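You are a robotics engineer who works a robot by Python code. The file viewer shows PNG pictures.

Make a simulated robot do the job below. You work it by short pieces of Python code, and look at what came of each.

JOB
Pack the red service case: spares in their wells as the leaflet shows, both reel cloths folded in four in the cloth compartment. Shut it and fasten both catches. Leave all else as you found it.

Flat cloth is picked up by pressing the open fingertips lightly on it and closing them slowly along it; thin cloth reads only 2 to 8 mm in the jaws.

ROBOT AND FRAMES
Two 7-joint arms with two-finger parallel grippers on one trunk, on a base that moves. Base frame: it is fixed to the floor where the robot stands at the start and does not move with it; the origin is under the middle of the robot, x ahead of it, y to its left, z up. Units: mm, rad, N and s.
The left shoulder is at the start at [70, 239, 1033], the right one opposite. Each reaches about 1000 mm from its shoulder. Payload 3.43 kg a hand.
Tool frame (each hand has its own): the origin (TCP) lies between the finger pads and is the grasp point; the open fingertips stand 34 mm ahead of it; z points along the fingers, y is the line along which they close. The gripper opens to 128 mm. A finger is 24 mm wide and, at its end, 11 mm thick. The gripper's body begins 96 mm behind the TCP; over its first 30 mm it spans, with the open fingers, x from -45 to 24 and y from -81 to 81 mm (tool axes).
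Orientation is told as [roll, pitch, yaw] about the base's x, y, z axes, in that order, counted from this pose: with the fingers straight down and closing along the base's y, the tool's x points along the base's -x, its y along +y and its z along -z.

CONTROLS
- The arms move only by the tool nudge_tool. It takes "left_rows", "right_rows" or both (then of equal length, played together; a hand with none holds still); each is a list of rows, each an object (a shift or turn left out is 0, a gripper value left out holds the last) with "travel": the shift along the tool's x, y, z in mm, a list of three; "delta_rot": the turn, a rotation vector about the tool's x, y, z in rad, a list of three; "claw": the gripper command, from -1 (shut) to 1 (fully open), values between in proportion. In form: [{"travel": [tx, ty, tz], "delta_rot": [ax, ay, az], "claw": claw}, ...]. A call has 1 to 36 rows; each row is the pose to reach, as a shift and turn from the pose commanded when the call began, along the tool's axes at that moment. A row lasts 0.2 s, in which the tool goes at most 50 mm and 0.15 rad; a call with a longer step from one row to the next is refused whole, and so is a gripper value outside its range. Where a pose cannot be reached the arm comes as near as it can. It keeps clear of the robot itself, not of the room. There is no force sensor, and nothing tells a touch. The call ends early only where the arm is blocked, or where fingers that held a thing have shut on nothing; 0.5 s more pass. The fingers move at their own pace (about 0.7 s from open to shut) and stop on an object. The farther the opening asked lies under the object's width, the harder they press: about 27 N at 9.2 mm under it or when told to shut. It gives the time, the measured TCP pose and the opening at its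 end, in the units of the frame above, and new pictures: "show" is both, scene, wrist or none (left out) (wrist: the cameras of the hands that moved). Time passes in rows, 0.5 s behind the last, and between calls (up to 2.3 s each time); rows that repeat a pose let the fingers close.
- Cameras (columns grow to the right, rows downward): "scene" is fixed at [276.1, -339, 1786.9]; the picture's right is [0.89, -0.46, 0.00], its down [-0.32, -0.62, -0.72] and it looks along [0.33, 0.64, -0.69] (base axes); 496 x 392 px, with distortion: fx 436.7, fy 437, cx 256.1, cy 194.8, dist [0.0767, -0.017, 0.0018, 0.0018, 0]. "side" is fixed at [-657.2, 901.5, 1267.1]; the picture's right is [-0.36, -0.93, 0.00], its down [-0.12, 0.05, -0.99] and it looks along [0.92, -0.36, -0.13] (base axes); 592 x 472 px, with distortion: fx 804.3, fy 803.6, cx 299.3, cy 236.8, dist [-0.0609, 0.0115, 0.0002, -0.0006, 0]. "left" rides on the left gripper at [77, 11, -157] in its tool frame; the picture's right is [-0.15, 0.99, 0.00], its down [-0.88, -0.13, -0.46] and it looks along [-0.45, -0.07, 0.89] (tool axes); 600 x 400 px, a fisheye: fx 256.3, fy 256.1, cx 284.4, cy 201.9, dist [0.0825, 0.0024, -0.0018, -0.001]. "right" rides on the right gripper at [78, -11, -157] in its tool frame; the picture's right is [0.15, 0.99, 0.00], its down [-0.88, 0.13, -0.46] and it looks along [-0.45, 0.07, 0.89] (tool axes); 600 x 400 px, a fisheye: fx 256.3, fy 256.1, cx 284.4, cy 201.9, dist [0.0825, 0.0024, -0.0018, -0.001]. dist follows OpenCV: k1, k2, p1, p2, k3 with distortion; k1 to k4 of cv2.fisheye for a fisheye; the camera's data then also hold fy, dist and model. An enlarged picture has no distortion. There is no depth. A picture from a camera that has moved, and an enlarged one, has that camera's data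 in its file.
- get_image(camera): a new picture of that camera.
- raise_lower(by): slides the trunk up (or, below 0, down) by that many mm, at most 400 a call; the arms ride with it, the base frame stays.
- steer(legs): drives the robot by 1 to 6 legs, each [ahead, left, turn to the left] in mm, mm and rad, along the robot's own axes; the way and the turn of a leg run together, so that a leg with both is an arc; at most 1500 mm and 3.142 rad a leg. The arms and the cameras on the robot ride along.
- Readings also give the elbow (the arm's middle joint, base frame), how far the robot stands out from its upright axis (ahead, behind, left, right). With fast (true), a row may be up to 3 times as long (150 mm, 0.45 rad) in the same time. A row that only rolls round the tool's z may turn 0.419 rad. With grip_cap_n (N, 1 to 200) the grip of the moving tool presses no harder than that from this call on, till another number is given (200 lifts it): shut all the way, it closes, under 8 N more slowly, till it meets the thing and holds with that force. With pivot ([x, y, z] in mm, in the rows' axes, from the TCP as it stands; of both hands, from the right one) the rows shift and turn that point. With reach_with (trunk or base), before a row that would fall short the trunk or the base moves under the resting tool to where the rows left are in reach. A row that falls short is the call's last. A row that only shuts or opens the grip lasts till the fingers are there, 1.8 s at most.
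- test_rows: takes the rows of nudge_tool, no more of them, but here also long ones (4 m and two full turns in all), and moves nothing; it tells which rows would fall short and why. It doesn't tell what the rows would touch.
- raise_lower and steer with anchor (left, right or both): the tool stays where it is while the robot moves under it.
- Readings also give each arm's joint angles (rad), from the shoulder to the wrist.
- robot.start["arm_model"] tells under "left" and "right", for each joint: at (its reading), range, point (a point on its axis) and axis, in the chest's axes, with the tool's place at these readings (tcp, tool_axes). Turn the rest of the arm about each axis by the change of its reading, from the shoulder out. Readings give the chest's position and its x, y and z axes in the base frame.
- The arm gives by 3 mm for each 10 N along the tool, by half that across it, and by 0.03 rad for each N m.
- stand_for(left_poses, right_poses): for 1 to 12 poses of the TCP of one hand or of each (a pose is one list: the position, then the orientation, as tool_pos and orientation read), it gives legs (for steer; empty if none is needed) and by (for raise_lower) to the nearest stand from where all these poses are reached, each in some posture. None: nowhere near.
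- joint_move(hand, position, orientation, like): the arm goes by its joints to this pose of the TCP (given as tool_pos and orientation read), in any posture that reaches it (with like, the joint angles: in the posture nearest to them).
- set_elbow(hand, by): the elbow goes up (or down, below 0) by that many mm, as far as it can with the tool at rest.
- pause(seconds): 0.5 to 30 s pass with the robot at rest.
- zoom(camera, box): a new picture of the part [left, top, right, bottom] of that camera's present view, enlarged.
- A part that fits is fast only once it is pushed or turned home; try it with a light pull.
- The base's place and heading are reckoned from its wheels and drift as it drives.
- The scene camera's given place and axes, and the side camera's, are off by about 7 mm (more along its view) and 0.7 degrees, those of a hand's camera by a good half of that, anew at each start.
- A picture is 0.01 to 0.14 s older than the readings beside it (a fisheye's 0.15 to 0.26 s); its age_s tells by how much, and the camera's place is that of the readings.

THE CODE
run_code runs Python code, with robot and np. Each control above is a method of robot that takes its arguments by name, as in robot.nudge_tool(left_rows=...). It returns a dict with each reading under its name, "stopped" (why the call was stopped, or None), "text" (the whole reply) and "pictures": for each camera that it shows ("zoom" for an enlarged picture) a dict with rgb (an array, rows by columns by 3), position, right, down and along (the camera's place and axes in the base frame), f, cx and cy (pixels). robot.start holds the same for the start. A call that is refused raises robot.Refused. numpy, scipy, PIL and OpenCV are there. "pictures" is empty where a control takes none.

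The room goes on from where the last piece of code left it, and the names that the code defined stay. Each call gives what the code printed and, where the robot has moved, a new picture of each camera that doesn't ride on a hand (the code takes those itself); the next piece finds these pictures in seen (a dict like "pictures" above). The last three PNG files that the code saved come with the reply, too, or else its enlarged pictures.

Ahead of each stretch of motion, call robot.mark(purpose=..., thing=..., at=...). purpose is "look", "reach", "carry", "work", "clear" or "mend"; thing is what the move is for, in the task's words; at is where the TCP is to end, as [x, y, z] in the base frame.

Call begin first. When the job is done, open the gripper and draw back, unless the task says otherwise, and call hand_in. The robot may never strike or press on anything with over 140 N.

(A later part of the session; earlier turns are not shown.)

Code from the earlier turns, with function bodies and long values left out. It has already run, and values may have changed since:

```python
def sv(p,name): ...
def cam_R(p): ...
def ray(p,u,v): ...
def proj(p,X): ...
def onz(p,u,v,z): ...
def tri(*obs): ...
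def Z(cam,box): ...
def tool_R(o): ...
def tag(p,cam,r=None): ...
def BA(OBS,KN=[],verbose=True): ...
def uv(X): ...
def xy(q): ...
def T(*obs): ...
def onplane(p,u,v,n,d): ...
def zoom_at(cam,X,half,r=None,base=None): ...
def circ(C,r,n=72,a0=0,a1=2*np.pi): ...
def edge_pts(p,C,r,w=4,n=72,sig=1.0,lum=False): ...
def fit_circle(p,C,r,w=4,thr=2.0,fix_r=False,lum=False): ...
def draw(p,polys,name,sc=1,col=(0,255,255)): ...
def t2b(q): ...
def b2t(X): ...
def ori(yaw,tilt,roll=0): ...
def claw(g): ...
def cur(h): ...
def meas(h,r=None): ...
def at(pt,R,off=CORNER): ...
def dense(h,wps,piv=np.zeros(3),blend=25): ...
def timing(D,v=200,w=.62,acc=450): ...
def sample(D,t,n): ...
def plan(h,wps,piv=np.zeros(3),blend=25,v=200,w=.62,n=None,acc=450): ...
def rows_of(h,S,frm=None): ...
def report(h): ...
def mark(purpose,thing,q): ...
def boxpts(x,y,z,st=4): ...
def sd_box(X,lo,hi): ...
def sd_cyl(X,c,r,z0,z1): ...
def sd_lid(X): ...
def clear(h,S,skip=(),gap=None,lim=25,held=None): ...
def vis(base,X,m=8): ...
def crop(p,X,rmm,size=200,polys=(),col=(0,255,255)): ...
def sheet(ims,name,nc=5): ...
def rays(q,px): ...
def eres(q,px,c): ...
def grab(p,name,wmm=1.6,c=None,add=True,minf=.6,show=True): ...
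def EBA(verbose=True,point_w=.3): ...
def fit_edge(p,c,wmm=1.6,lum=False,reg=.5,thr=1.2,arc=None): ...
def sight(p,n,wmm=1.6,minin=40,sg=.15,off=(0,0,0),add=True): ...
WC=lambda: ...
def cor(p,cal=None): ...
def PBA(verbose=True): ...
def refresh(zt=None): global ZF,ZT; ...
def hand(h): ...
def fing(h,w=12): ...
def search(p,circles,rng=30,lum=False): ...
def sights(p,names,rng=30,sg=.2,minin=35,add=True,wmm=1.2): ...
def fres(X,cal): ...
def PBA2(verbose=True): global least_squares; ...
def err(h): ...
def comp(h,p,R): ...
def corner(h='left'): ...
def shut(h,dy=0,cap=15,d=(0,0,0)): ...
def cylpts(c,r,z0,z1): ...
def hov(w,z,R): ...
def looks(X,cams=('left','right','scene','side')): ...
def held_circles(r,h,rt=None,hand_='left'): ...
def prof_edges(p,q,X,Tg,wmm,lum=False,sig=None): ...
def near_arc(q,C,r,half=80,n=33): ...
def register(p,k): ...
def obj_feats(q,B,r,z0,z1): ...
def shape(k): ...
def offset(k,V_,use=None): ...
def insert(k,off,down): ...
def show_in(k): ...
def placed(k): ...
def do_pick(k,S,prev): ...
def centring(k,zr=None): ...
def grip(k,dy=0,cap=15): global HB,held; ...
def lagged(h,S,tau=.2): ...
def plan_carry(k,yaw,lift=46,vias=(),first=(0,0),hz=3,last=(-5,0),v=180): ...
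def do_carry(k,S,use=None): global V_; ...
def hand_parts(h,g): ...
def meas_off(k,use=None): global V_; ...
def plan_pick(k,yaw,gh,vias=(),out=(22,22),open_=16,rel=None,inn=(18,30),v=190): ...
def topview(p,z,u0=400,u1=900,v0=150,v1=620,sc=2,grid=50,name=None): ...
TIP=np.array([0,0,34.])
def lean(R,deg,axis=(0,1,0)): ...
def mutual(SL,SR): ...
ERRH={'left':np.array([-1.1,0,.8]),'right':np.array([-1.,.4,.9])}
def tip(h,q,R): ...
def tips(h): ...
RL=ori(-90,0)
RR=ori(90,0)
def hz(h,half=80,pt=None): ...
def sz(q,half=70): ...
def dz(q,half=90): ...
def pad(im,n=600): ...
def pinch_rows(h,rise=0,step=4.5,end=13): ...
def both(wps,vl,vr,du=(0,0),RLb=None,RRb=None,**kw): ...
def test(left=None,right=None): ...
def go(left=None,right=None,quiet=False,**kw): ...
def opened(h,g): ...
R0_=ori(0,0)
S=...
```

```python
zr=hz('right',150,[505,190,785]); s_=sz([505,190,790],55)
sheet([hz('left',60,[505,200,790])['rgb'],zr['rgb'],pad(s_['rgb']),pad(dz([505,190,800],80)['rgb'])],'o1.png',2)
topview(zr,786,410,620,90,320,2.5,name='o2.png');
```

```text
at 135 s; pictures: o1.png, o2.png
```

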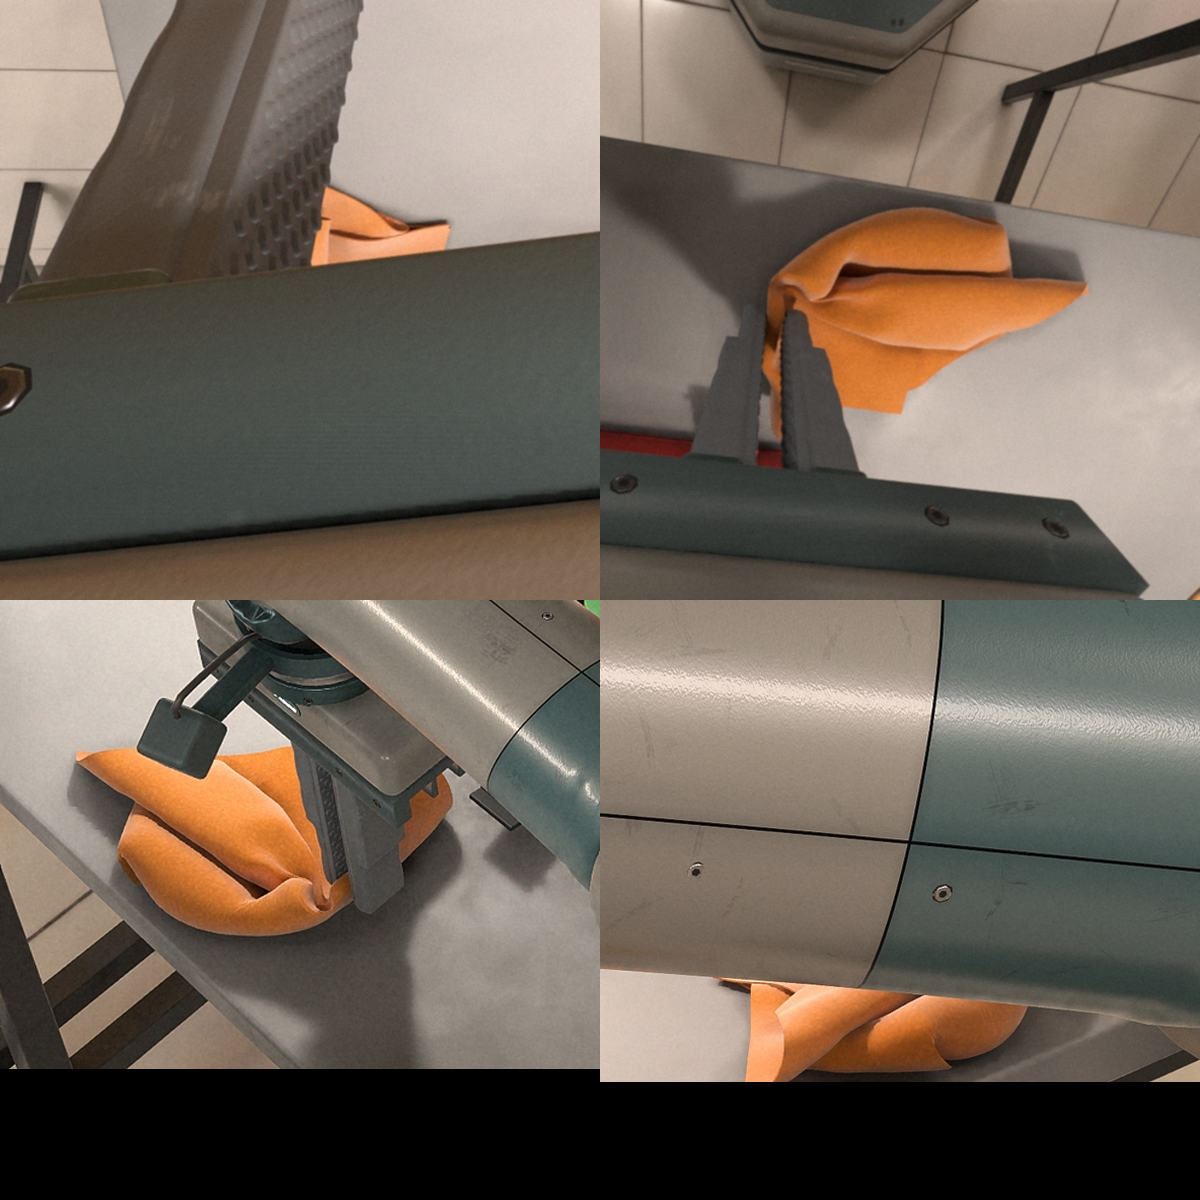

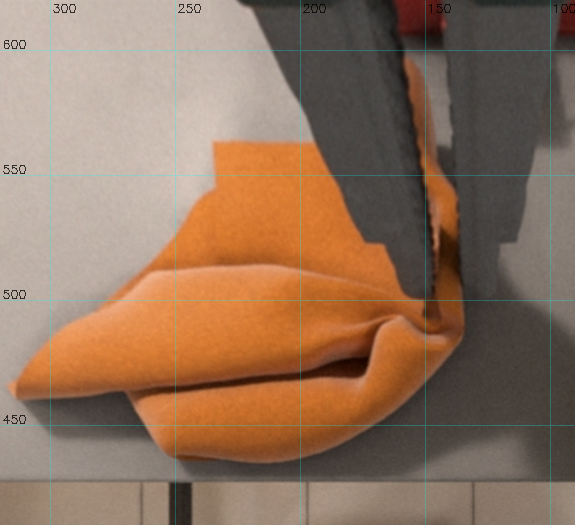

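```python
mark('mend','orange reel cloth',[505,120,825])
S=plan('right',[(tip('right',[508,120,789],R0_),R0_,0)],v=60); test(right=S); go(right=S,quiet=True)
go(right=opened('right',40),quiet=True)
S=plan('right',[(tip('right',[510,116,830],R0_),R0_,44),(tip('right',[520,135,885],R0_),R0_,70)],v=110,blend=15); test(right=S); r=go(right=S)
```

```text
every row is in reach
every row is in reach
right tcp [519.8 134.3 918.5] err [-0.5  0.1  1.7] rot err mrad [-0.   2.   3.3] gap 70.6 elbow [ 431.5 -194.3 1147. ] q [1.864, 0.421, -1.616, 1.843, 1.847, -1.571, 1.407]
at 139 s; pictures: scene, side
```

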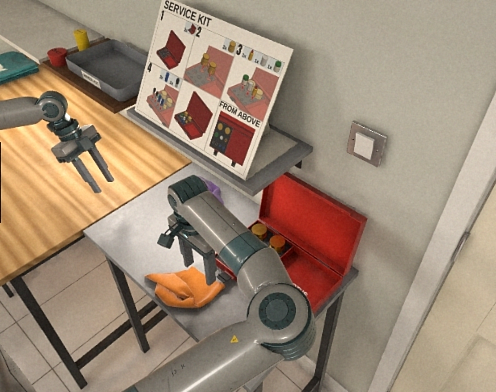

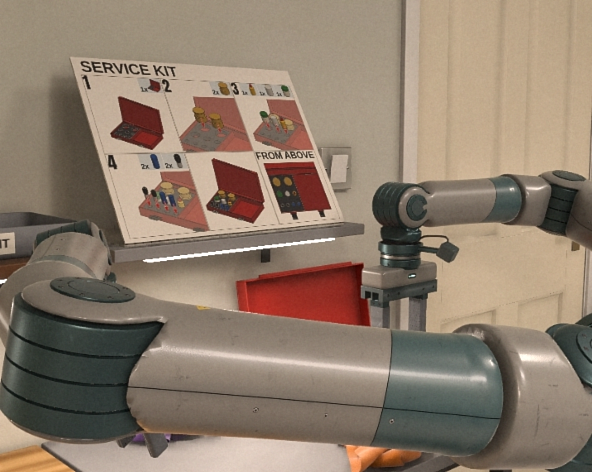

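```python
zr=hz('right',110,[505,180,785]); s_=sz([505,180,790],50)
sheet([hz('left',60,[505,200,790])['rgb'],zr['rgb'],pad(s_['rgb']),pad(dz([505,190,800],80)['rgb'])],'o1.png',2)
topview(zr,790,410,620,70,320,2.5,name='o2.png');
```

```text
at 139 s; pictures: o1.png, o2.png
```

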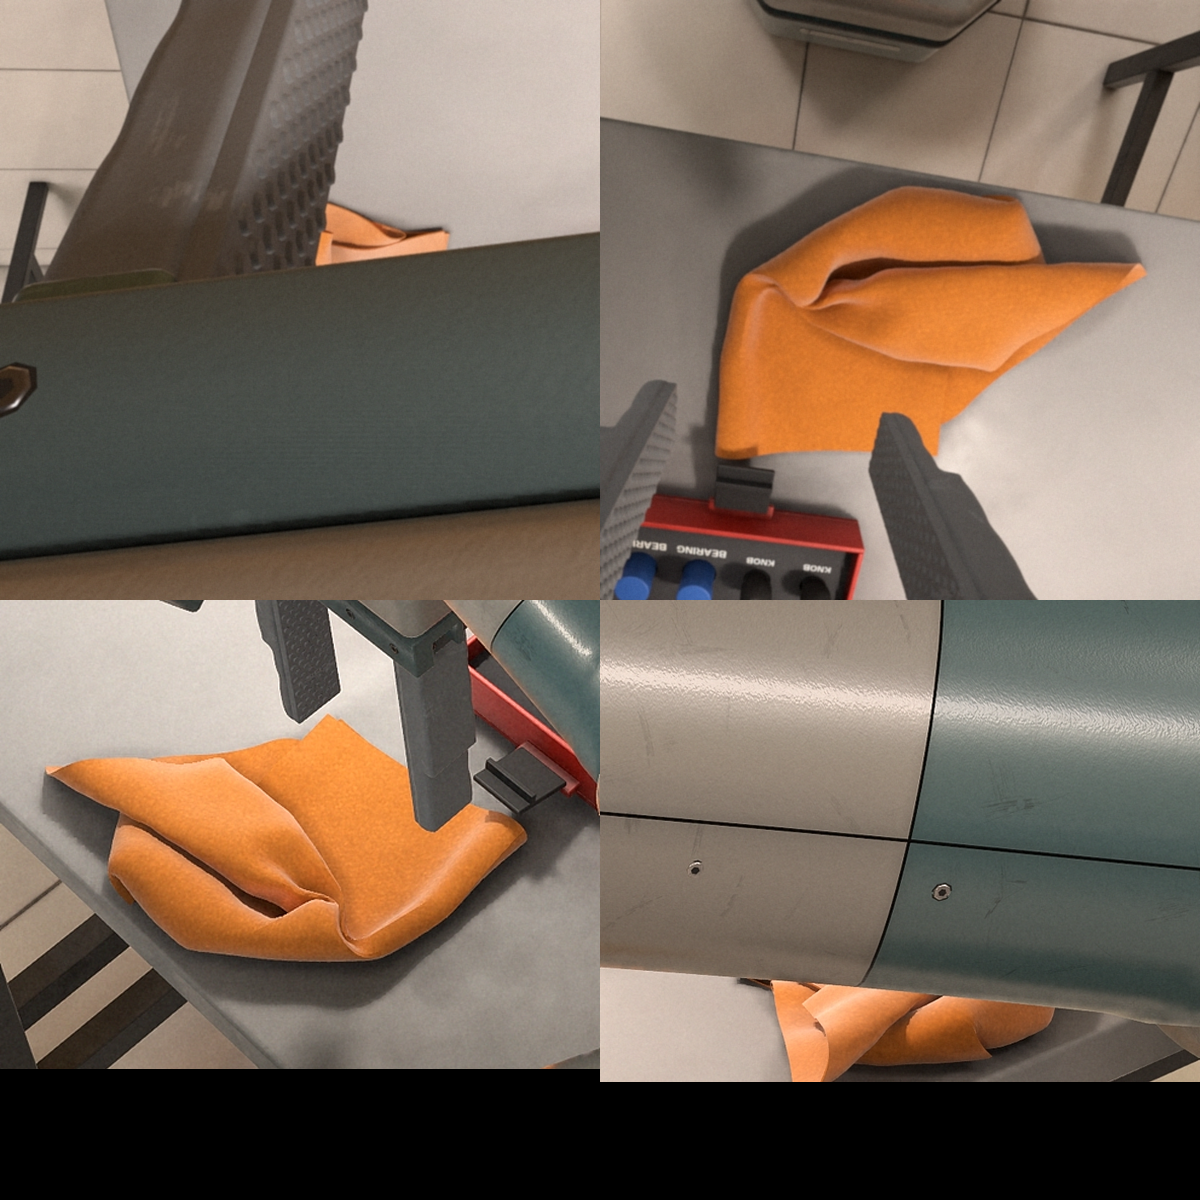

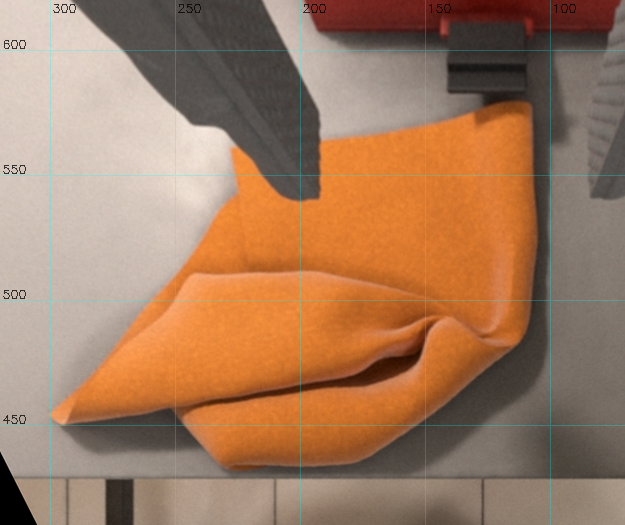

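```python
def T2(*obs):
    X,e=tri(*[(cor(p),u,v) for p,u,v in obs]); return b2t(X),e
k=496/600
for nm,a,b in [('tip',(47,171),(544,271)),('topridge',(224,160),(393,371)),('farcorner',(331,115),(338,456)),('foldend',(526,236),(118,457)),('centre',(357,355),(152,275)),('pleat',(340,305),(212,305)),('lowroll end',(124,215),(440,260))]:
    print(nm,*T2((s_,a[0]*k,a[1]*k),(zr,*b)))
m1=hz('right',55,[490,240,800]); m2=sz([490,230,800],30); m3=dz([490,240,800],50)
sheet([m1['rgb'],pad(m2['rgb'])],'o1.png',2); sv(m3,'o2.png'); sv(hand('left'),'o3.png')
```

```text
tip [454.  306.5 775.9] [1.1, 1.1]
topridge [514.3 249.6 775.5] [0.2, 0.2]
farcorner [569.  236.1 769.5] [0.7, 0.7]
foldend [578.  109.3 788.2] [2.3, 2.3]
centre [481.7 116.4 792.9] [0.4, 0.4]
pleat [494.7 146.5 783.2] [1.7, 1.7]
lowroll end [455.7 244.3 799.1] [0.4, 0.4]
at 139 s; pictures: o1.png, o2.png, o3.png
```

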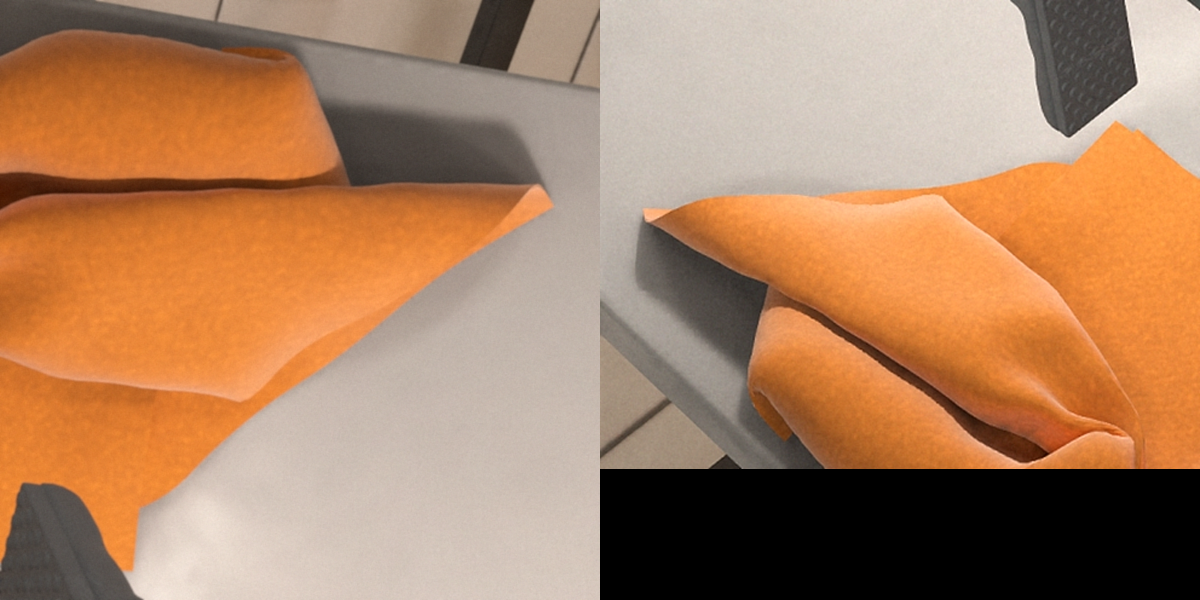

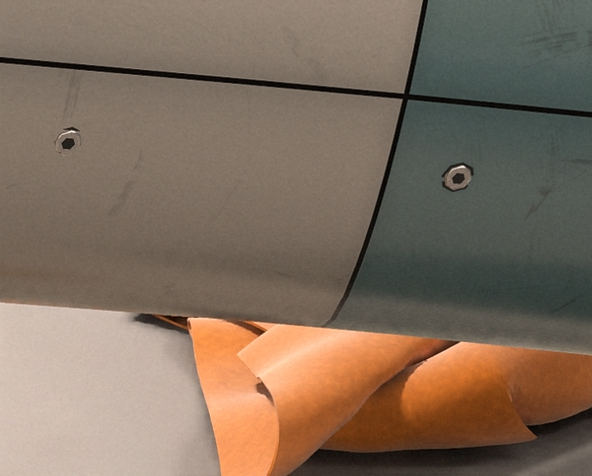

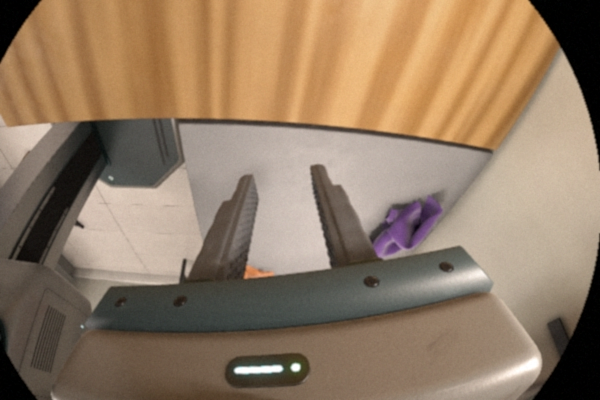

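```python
zr_old=zr; m1_old=m1
Rt_=ori(100,0)
S=plan('right',[(tip('right',[460,272,856],Rt_),Rt_,44)],piv=TIP,v=150); clear('right',S,skip=['table']); mutual([cur('left')],S); test(right=S)
mark('mend','orange reel cloth',S[-1][0]); r=go(right=S)
```

```text
16 rows; near: []
hands apart (249.1, 'body', 'body', 15)
every row is in reach
right tcp [460.  272.6 890.1] err [-0.3  1.4  2.3] rot err mrad [-2.3  1.6  2. ] gap 43.6 elbow [ 467.6  -66.6 1106. ] q [1.737, 0.115, -1.497, 1.812, 1.752, -1.621, -0.047]
at 143 s; pictures: scene, side
```

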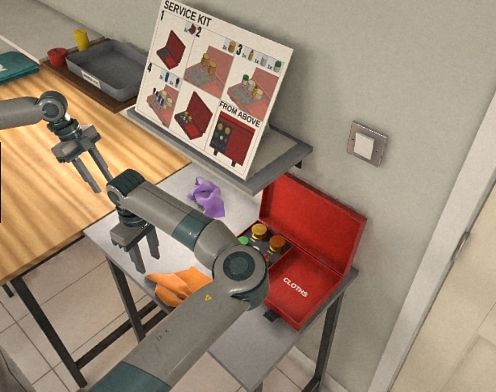

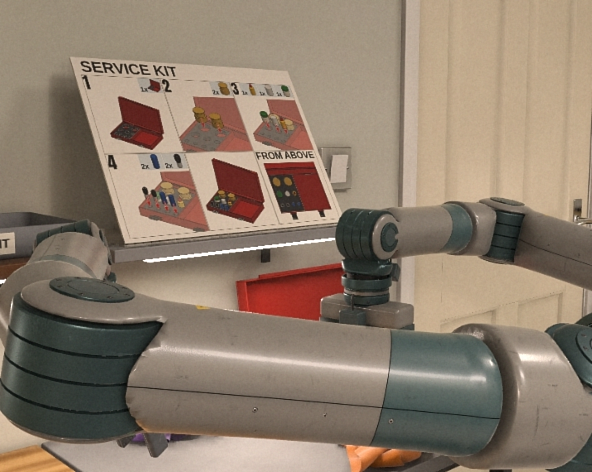

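```python
zr=hz('right',100,[480,250,795]); sheet([zr['rgb'],zr_old['rgb']],'o1.png',2)
```

```text
at 143 s; pictures: o1.png
```

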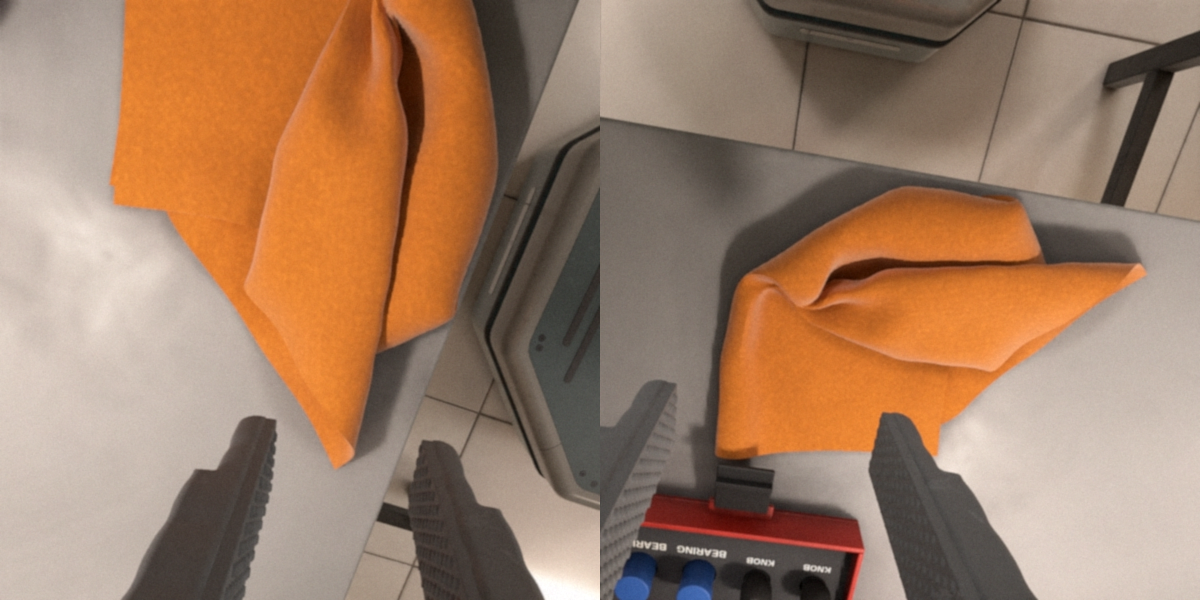

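```python
for nm,a,b in [('tip',(338,467),(545,274)),('tip2',(354,451),(538,264)),('topridge',(245,290),(393,371)),('farcorner',(115,204),(338,456)),('lowroll',(451,320),(420,202))]:
    print(nm,*T2((zr,*a),(zr_old,*b)))
```

```text
tip [454.5 298.4 792.5] [0.3, 0.3]
tip2 [451.1 285.9 803.8] [1.1, 1.1]
topridge [508.8 240.6 797.2] [0.0, 0.0]
farcorner [559.7 227.7 793. ] [0.2, 0.2]
lowroll [434.2 226.2 802.9] [0.3, 0.3]
at 143 s; pictures: none, as the robot has not moved
```

```python
Rt_=ori(108,0)
S=plan('right',[(tip('right',[463,281,815],Rt_),Rt_,54),(tip('right',[463,281,782],Rt_),Rt_,54)],piv=TIP,v=[110,60],blend=10); test(right=S)
mark('mend','orange reel cloth',S[-1][0]); r=go(right=S); print(tips('right'))
r=go(right=pinch_rows('right',step=13))
```

```text
every row is in reach
right tcp [463.1 280.6 816.5] err [-0.2  0.4  2.7] rot err mrad [ 0.6 -1.9  1.4] gap 53.3 elbow [ 473.7  -59.4 1060. ] q [1.634, 0.101, -1.581, 1.819, 1.623, -1.548, -0.176]
(array([463.1, 280.6, 782.5]), array([463.3, 280.2, 779.8]))
right tcp [463.1 280.6 815.5] err [-0.2  0.4  1.7] rot err mrad [-2.5  1.3  1.3] gap 2.2 elbow [ 473.7  -59.4 1059. ] q [1.632, 0.098, -1.583, 1.813, 1.627, -1.552, -0.178]
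at 151 s; pictures: scene, side
```

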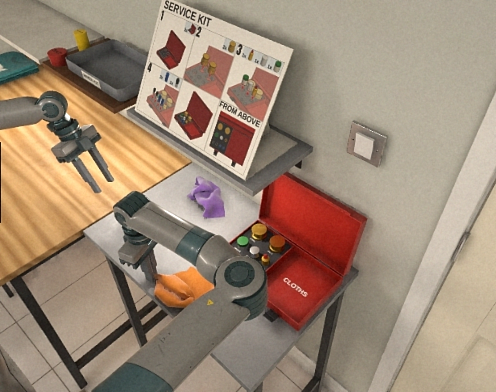

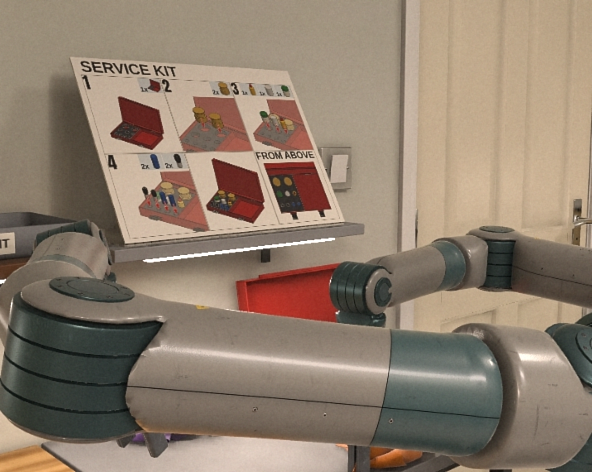

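```python
sheet([hz('right',90)['rgb'],pad(sz([480,240,800],45)['rgb'])],'o1.png',2)
```

```text
at 151 s; pictures: o1.png
```

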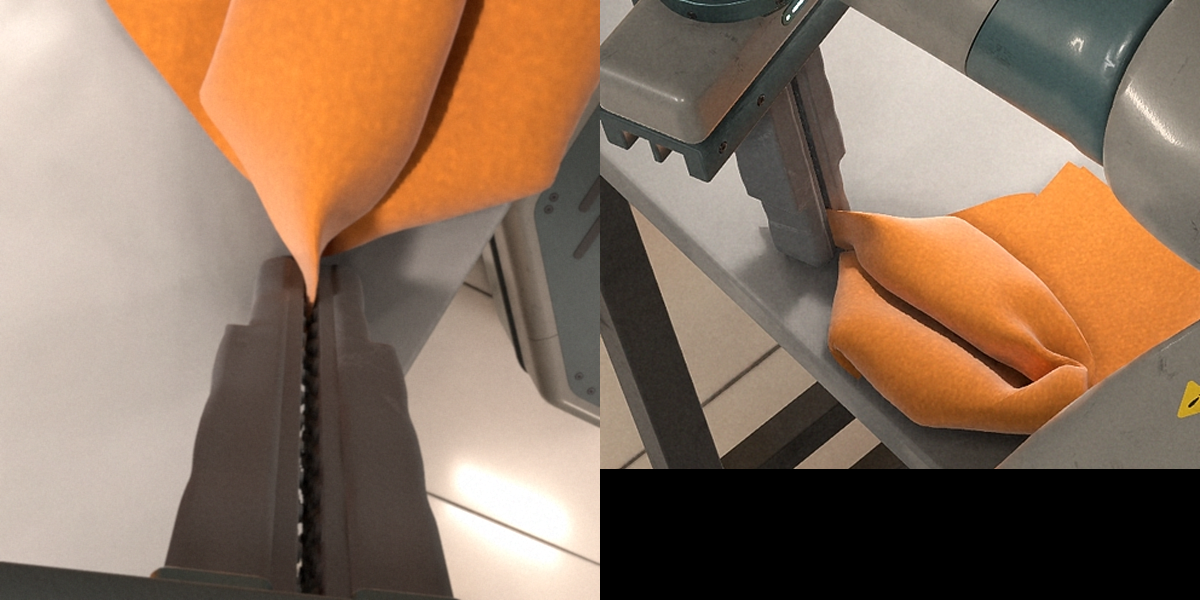

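```python
W=[([490,228,848],72),([508,120,880],18),([492,25,848],-36),([474,-12,806],-62)]
SR=plan('right',[(tip('right',q,ori(y,0)),ori(y,0),0) for q,y in W],piv=TIP,v=130,w=.7,blend=35)
Rl_=ori(-90,25)
SL=plan('left',[(tip('left',[462,300,850],Rl_),Rl_,50)],piv=TIP,v=110,n=len(SR)-8); SL=[cur('left')]*8+SL
clear('right',SR,skip=['table']); clear('left',SL); mutual(SL,SR); test(SL,SR)
mark('mend','orange reel cloth',SR[-1][0]); r=go(SL,SR)
```

```text
23 rows; near: []
23 rows; near: [(15.8, 'body', 'shelf2', 7)]
hands apart (227.0, 'finger', 'body', 0)
every row is in reach
left tcp [461.7 313.5 881.6] err [-1.4 -0.9  1.6] rot err mrad [ 5.3 -0.  -1.9] gap 50.0 elbow [ 337.3  721.3 1165. ] q [2.042, 0.813, -1.974, 2.192, 1.944, -0.937, -0.339]
right tcp [473.4 -12.9 839.8] err [-0.9 -0.1  2. ] rot err mrad [-1.8 -0.9  1.4] gap 1.8 elbow [ 358.5 -331.1 1102. ] q [1.803, 0.794, -1.733, 2.154, 1.703, -1.485, 2.416]
at 157 s; pictures: scene, side
```

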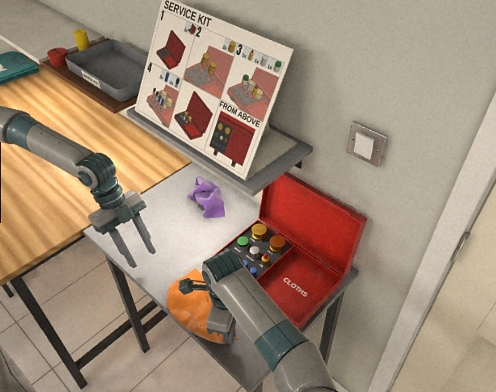

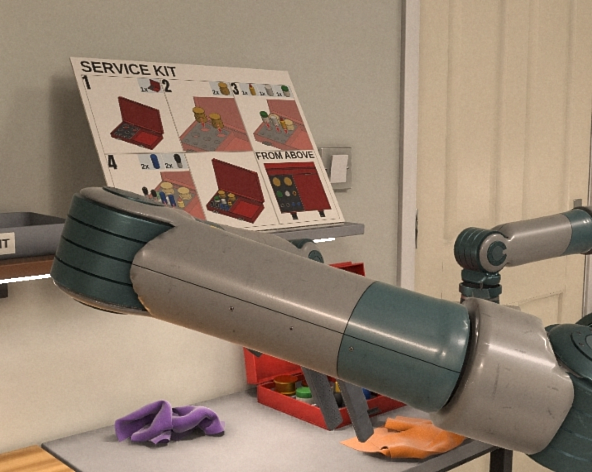

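```python
zl=hz('left',90,[490,210,795]); zr=hz('right',150,[490,120,790])
sheet([zl['rgb'],zr['rgb'],pad(sz([490,130,790],60)['rgb']),pad(dz([490,190,800],80)['rgb'])],'o1.png',2)
```

```text
at 157 s; pictures: o1.png
```

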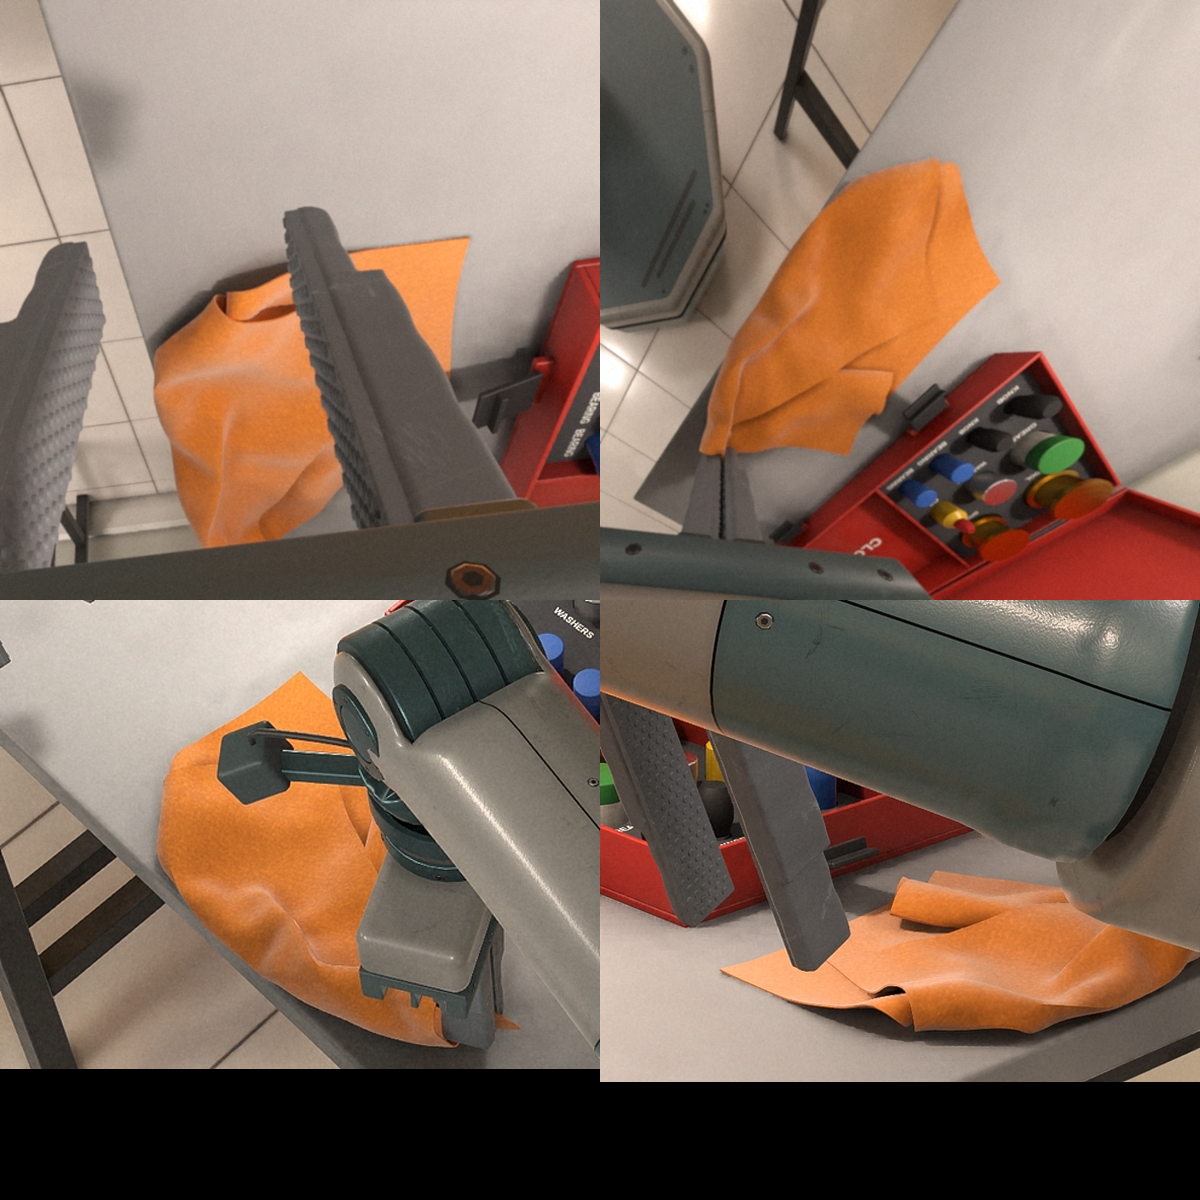

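```python
n1=hz('left',45,[490,215,790]); n2=hz('right',45,[490,200,790]); n3=dz([495,205,790],45); n4=sz([495,205,790],28)
sheet([n1['rgb'],n2['rgb'],pad(n3['rgb']),pad(n4['rgb'])],'o1.png',2)
topview(zr,788,410,620,-40,270,2.5,name='o2.png');
```

```text
at 157 s; pictures: o1.png, o2.png
```

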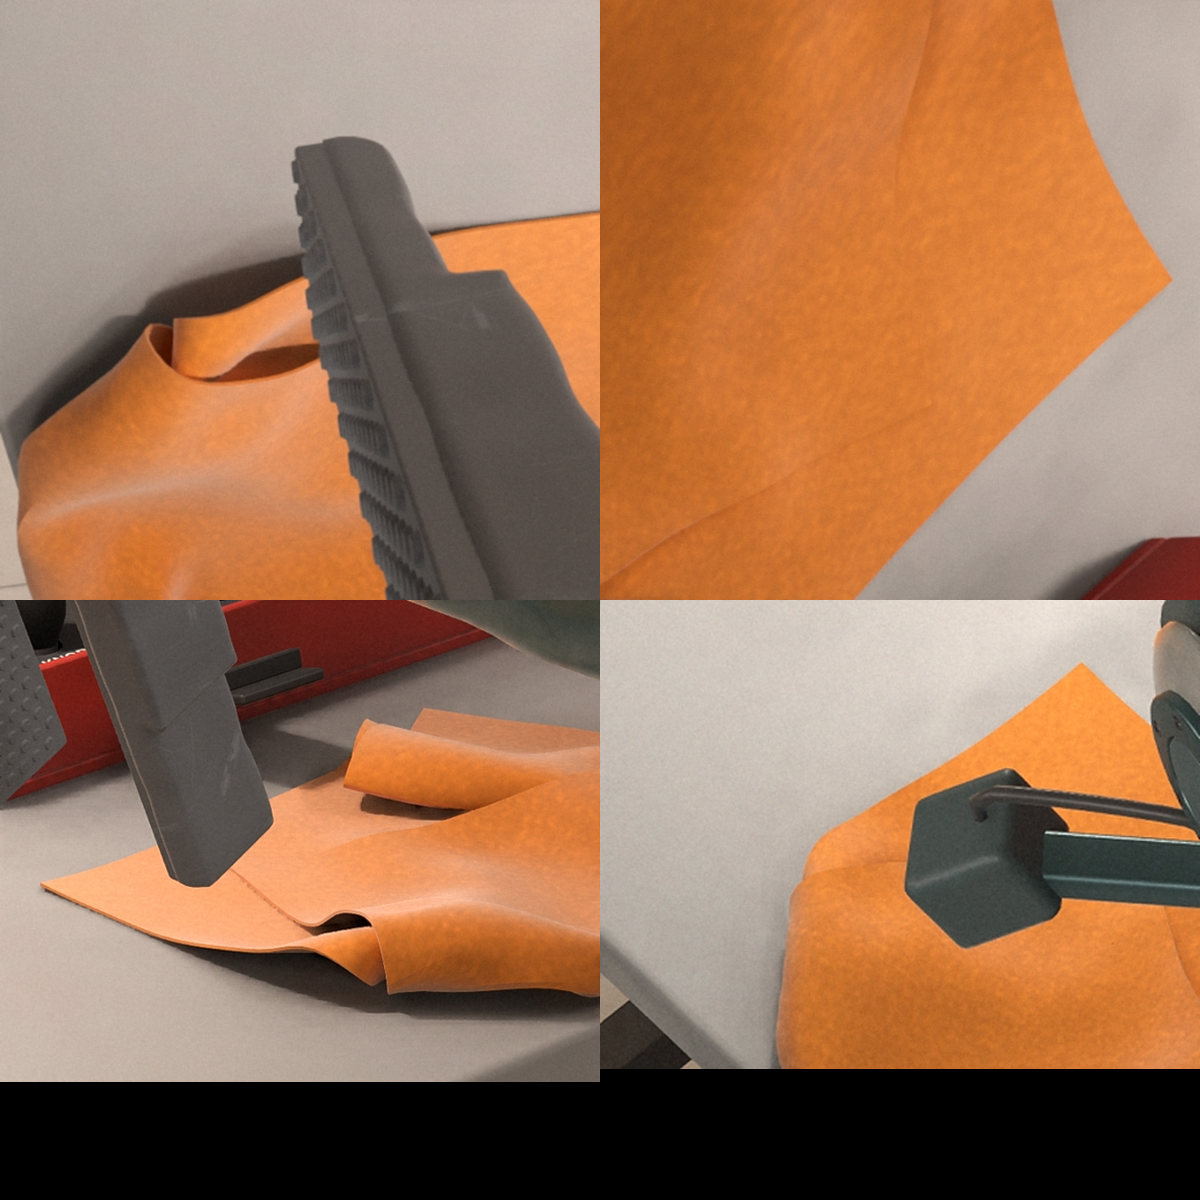

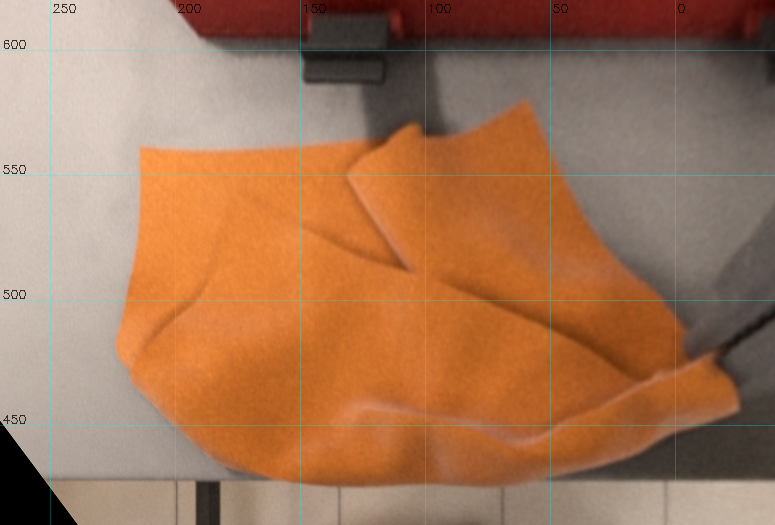

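```python
mark('mend','orange reel cloth',[568,68,865])
go(right=opened('right',30),quiet=True)
pr,Rr,_=cur('right'); RB=ori(112,0)
SR=plan('right',[(pr+[0,-4,42],Rr,30),(tip('right',[520,20,860],ori(25,0)),ori(25,0),30),(tip('right',[562,58,835],RB),RB,30)],piv=TIP,v=[80,150,150],w=.72,blend=15)
SL=plan('left',[(tip('left',[548,212,835],RL),RL,30)],piv=TIP,n=12); SL=[cur('left')]*(len(SR)-12)+SL
clear('right',SR,skip=['table']); clear('left',SL); mutual(SL,SR); test(SL,SR)
r=go(SL,SR)
```

```text
25 rows; near: []
25 rows; near: []
hands apart (35.8, 'body', 'body', 24)
every row is in reach
left tcp [547.3 211.8 869.4] err [-1.8 -0.2  1.2] rot err mrad [ 2.   2.  -3.9] gap 29.2 elbow [ 429.3  512.3 1215. ] q [2.049, 0.262, -2.023, 1.744, 1.997, -1.21, -0.272]
right tcp [561.4  57.  868.4] err [-0.9 -0.2  1.6] rot err mrad [ 2.6 -1.1 -3.5] gap 29.9 elbow [ 420. -251. 1081.] q [1.695, 0.565, -1.543, 1.815, 1.691, -1.634, -0.702]
at 164 s; pictures: scene, side
```

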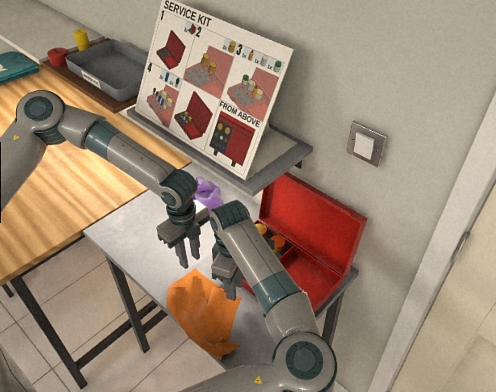

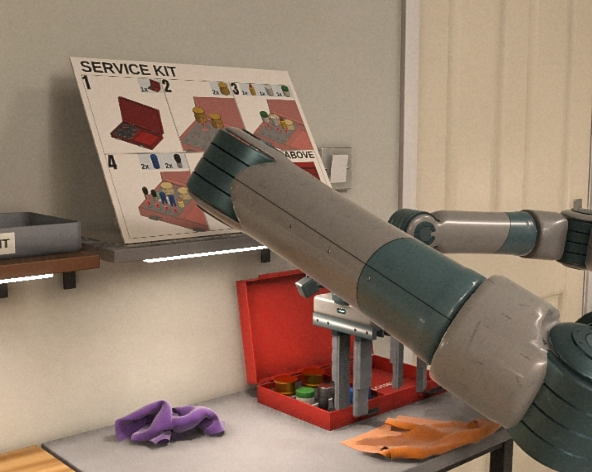

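```python
zl=hz('left',100,[540,190,782]); zr=hz('right',100,[550,75,782])
sheet([topview(zl,780,460,620,100,260,3.5,25),topview(zr,782,460,620,0,160,3.5,25)],'o1.png',2); sheet([zl['rgb'],zr['rgb']],'o2.png',2)
```

```text
at 164 s; pictures: o1.png, o2.png
```

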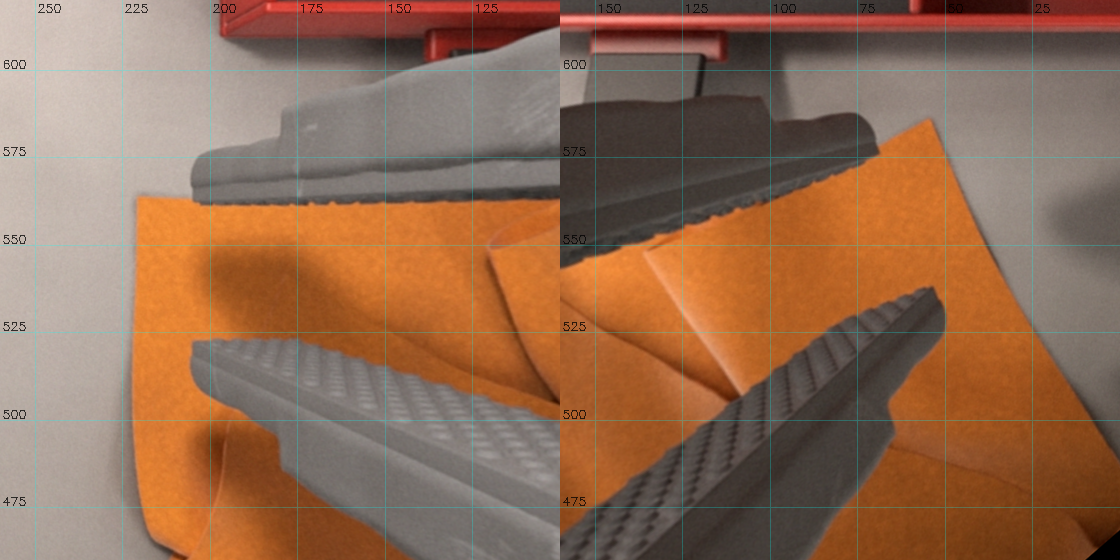

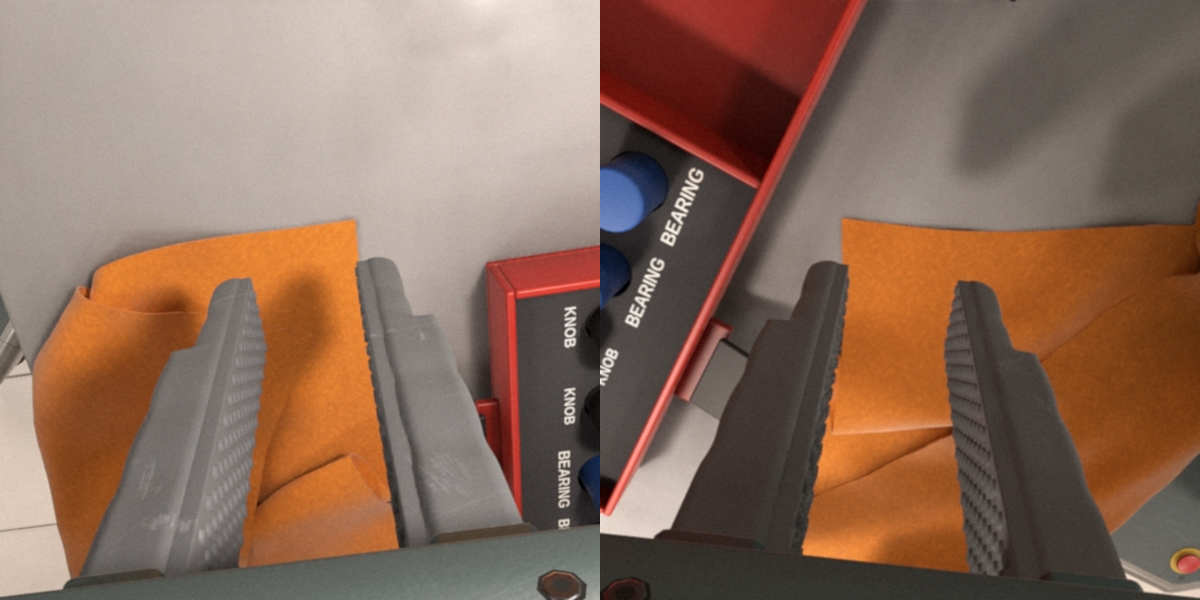

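```python
ERRH['left']=np.array([-1.4,0,1.0]); ERRH['right']=np.array([-.6,.4,1.9]); RB=ori(115,0)
SL=plan('left',[(tip('left',[551,209.5,779.4],RL),RL,30)],piv=TIP,v=60); SR=plan('right',[(tip('right',[569.4,59,779.4],RB),RB,30)],piv=TIP,n=len(SL))
clear('right',SR,skip=['table']); mutual(SL,SR); test(SL,SR)
mark('mend','orange reel cloth',SR[-1][0]); r=go(SL,SR); print(tips('left'),tips('right'))
r=go(pinch_rows('left',step=8),pinch_rows('right',step=8))
```

```text
6 rows; near: [(5.8, 'finger', 'wF', 5), (8.5, 'finger', 'wD', 5), (13.7, 'finger', 'foam', 5)]
hands apart (28.5, 'body', 'body', 4)
every row is in reach
left tcp [550.5 209.1 815.4] err [-1.9 -0.4  3. ] rot err mrad [ 2.   2.  -3.9] gap 29.2 elbow [ 443.1  503.7 1185. ] q [1.974, 0.239, -2.072, 1.742, 1.92, -1.138, -0.243]
right tcp [569.1  59.3 815.3] err [-0.9  0.7  3.8] rot err mrad [1.  4.9 0.2] gap 29.9 elbow [ 424.6 -247.4 1049. ] q [1.611, 0.557, -1.573, 1.796, 1.609, -1.581, -0.773]
(array([550.4, 209.2, 781.4]), array([552.4, 209.5, 778.4])) (array([568.9,  59.3, 781.3]), array([570. ,  58.6, 777.5]))
left tcp [551.  209.  815.4] err [-1.4 -0.5  3. ] rot err mrad [ 3.   4.  -3.9] gap 1.8 elbow [ 444.   503.3 1184. ] q [1.972, 0.237, -2.07, 1.738, 1.923, -1.143, -0.246]
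right tcp [569.3  59.2 815.3] err [-0.7  0.6  3.8] rot err mrad [4.5 2.1 1.2] gap 1.8 elbow [ 423.4 -247.9 1049. ] q [1.611, 0.559, -1.571, 1.799, 1.607, -1.578, -0.773]
at 172 s; pictures: scene, side
```

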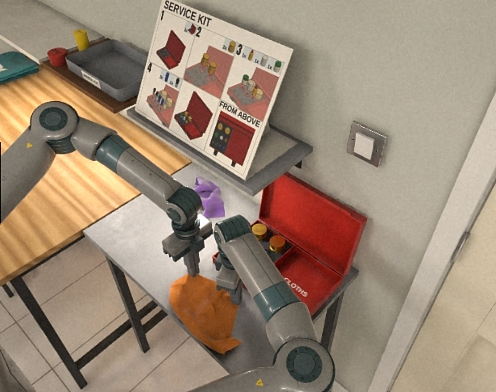

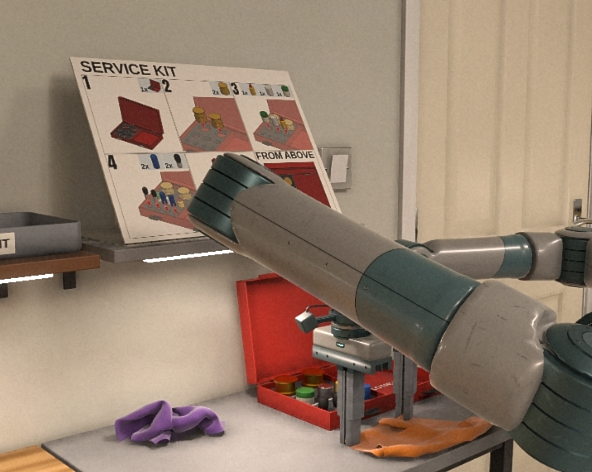

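```python
sheet([hz('left',60)['rgb'],hz('right',60)['rgb']],'o1.png',2)
```

```text
at 172 s; pictures: o1.png
```

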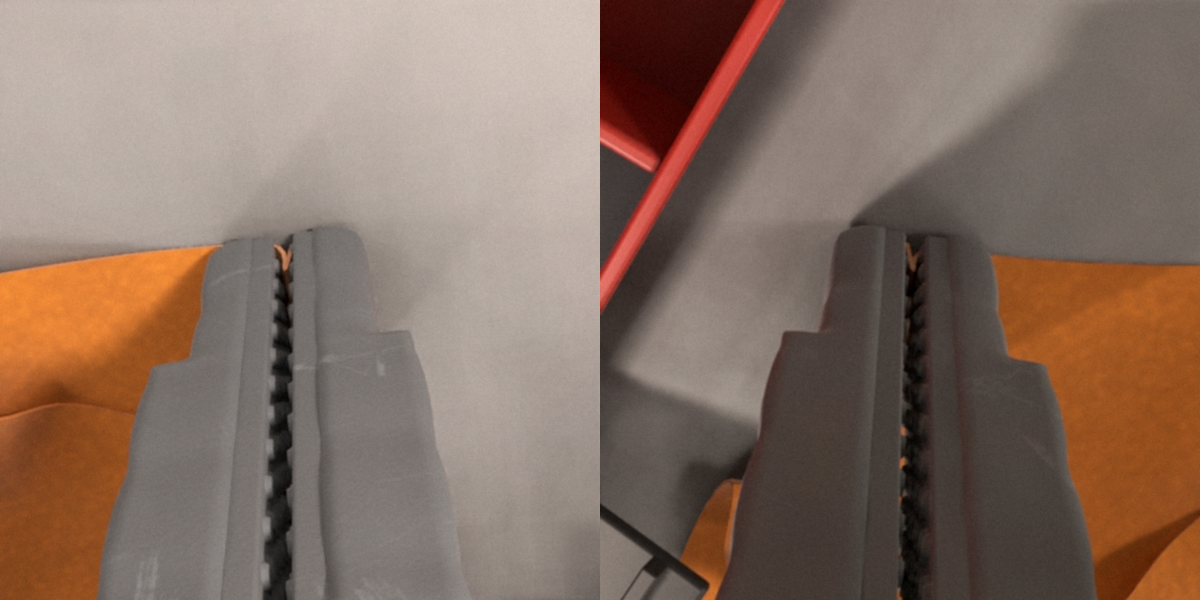

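```python
def two(W,**kw):
    SL=plan('left',[(tip('left',q,R),R,g) for q,R,g in W['left']],piv=TIP,**kw); SR=plan('right',[(tip('right',q,R),R,g) for q,R,g in W['right']],piv=TIP,**kw)
    return SL,SR
def sync(WL,WR,v=130,w=.55,blend=25,acc=350):
    # both hands share one clock, segment by segment
    D={h:dense(h,[(tip(h,q,R),R,g) for q,R,g in W],TIP,1e4 if blend is None else blend) for h,W in(('left',WL),('right',WR))}
    a,b=D['left'],D['right']; seg=a[3]; vv=np.array(v,float)[seg[1:]] if hasattr(v,'__len__') else np.full(len(seg)-1,float(v))
    ds=np.max([np.linalg.norm(np.diff(d[0],axis=0),axis=1) for d in(a,b)]+[(d[1][:-1].inv()*d[1][1:]).magnitude()*vv/w for d in(a,b)]+[vv*1e-8],axis=0)
    vel=np.r_[0,np.minimum(vv[:-1],vv[1:]),0.]
    for i in range(1,len(vel)): vel[i]=min(vel[i],np.sqrt(vel[i-1]**2+2*acc*ds[i-1]))
    for i in range(len(vel)-2,-1,-1): vel[i]=min(vel[i],np.sqrt(vel[i+1]**2+2*acc*ds[i]))
    t=np.r_[0,np.cumsum(2*ds/np.maximum(vel[:-1]+vel[1:],1e-6))]; n=max(1,int(np.ceil(t[-1]/.2)))
    SL,SR=sample(a,t,n),sample(b,t,n)
    print('span',[int(np.linalg.norm(l[0]+l[1]@TIP+ERRH['left']-r[0]-r[1]@TIP-ERRH['right'])) for l,r in zip(SL,SR)])
    clear('left',SL,skip=['table'],lim=30); clear('right',SR,skip=['table'],lim=30); mutual(SL,SR)
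    return SL,SR
RLo=ori(-90,12); RRo=ori(90,12)
SL,SR=sync([([535,240,840],RL,0),([490,345,950],RLo,0),([412,497,1022],RLo,0)],[([545,62,840],ori(105,0),0),([490,121,950],RRo,0),([412,271,1022],RRo,0)],v=150,blend=None)
test(SL,SR)
```

```text
span [154, 162, 173, 182, 191, 200, 208, 214, 219, 222, 224, 225, 225, 225, 225, 225]
16 rows; near: []
16 rows; near: [(23.0, 'finger', 'wD', 0), (23.0, 'finger', 'wF', 0), (28.7, 'finger', 'foam', 0)]
hands apart (32.3, 'body', 'body', 0)
every row is in reach
at 172 s; pictures: scene, side
```

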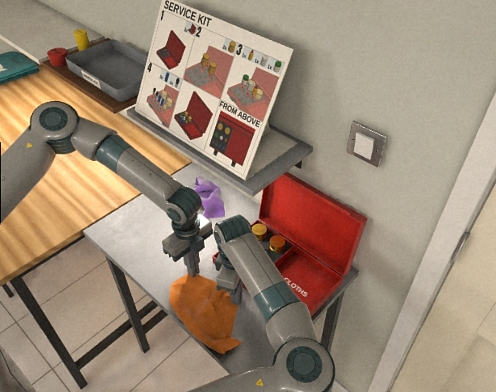

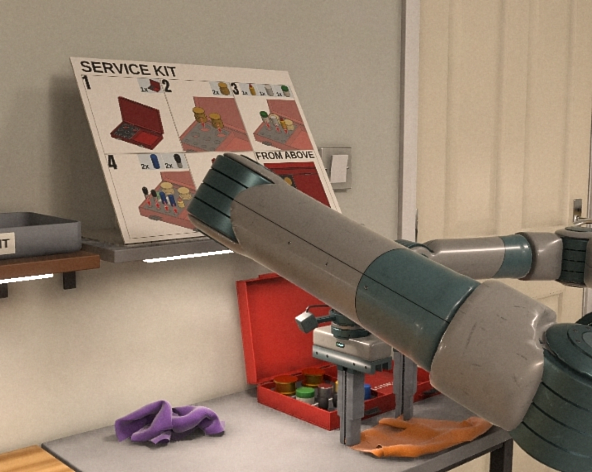

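```python
SL,SR=sync([([535,240,840],RL,0),([490,345,950],RL,0),([412,497,1022],RL,0)],[([545,62,840],ori(105,0),0),([490,121,950],RR,0),([412,271,1022],RR,0)],v=150,blend=None)
test(SL,SR)
mark('mend','orange reel cloth',SR[-1][0]); r=go(SL,SR)
```

```text
span [154, 162, 172, 182, 191, 200, 208, 214, 219, 222, 224, 225, 225, 225, 225, 225]
16 rows; near: []
16 rows; near: [(22.9, 'finger', 'wD', 0), (22.9, 'finger', 'wF', 0), (28.6, 'finger', 'foam', 0)]
hands apart (32.3, 'body', 'body', 0)
every row is in reach
left tcp [ 412.4  498.7 1056.1] err [-1.   1.7  1.1] rot err mrad [ 2.   4.  -3.9] gap 1.8 elbow [ 216.2  768.8 1240. ] q [2.513, 0.976, -1.988, 2.082, 2.19, -1.677, -0.539]
right tcp [ 411.2  271.5 1056.1] err [-1.4  0.9  2. ] rot err mrad [3.  4.  1.5] gap 1.8 elbow [ 424.7  -63.8 1234. ] q [2.042, 0.11, -1.386, 1.745, 2.077, -1.698, 0.136]
at 176 s; pictures: scene, side
```

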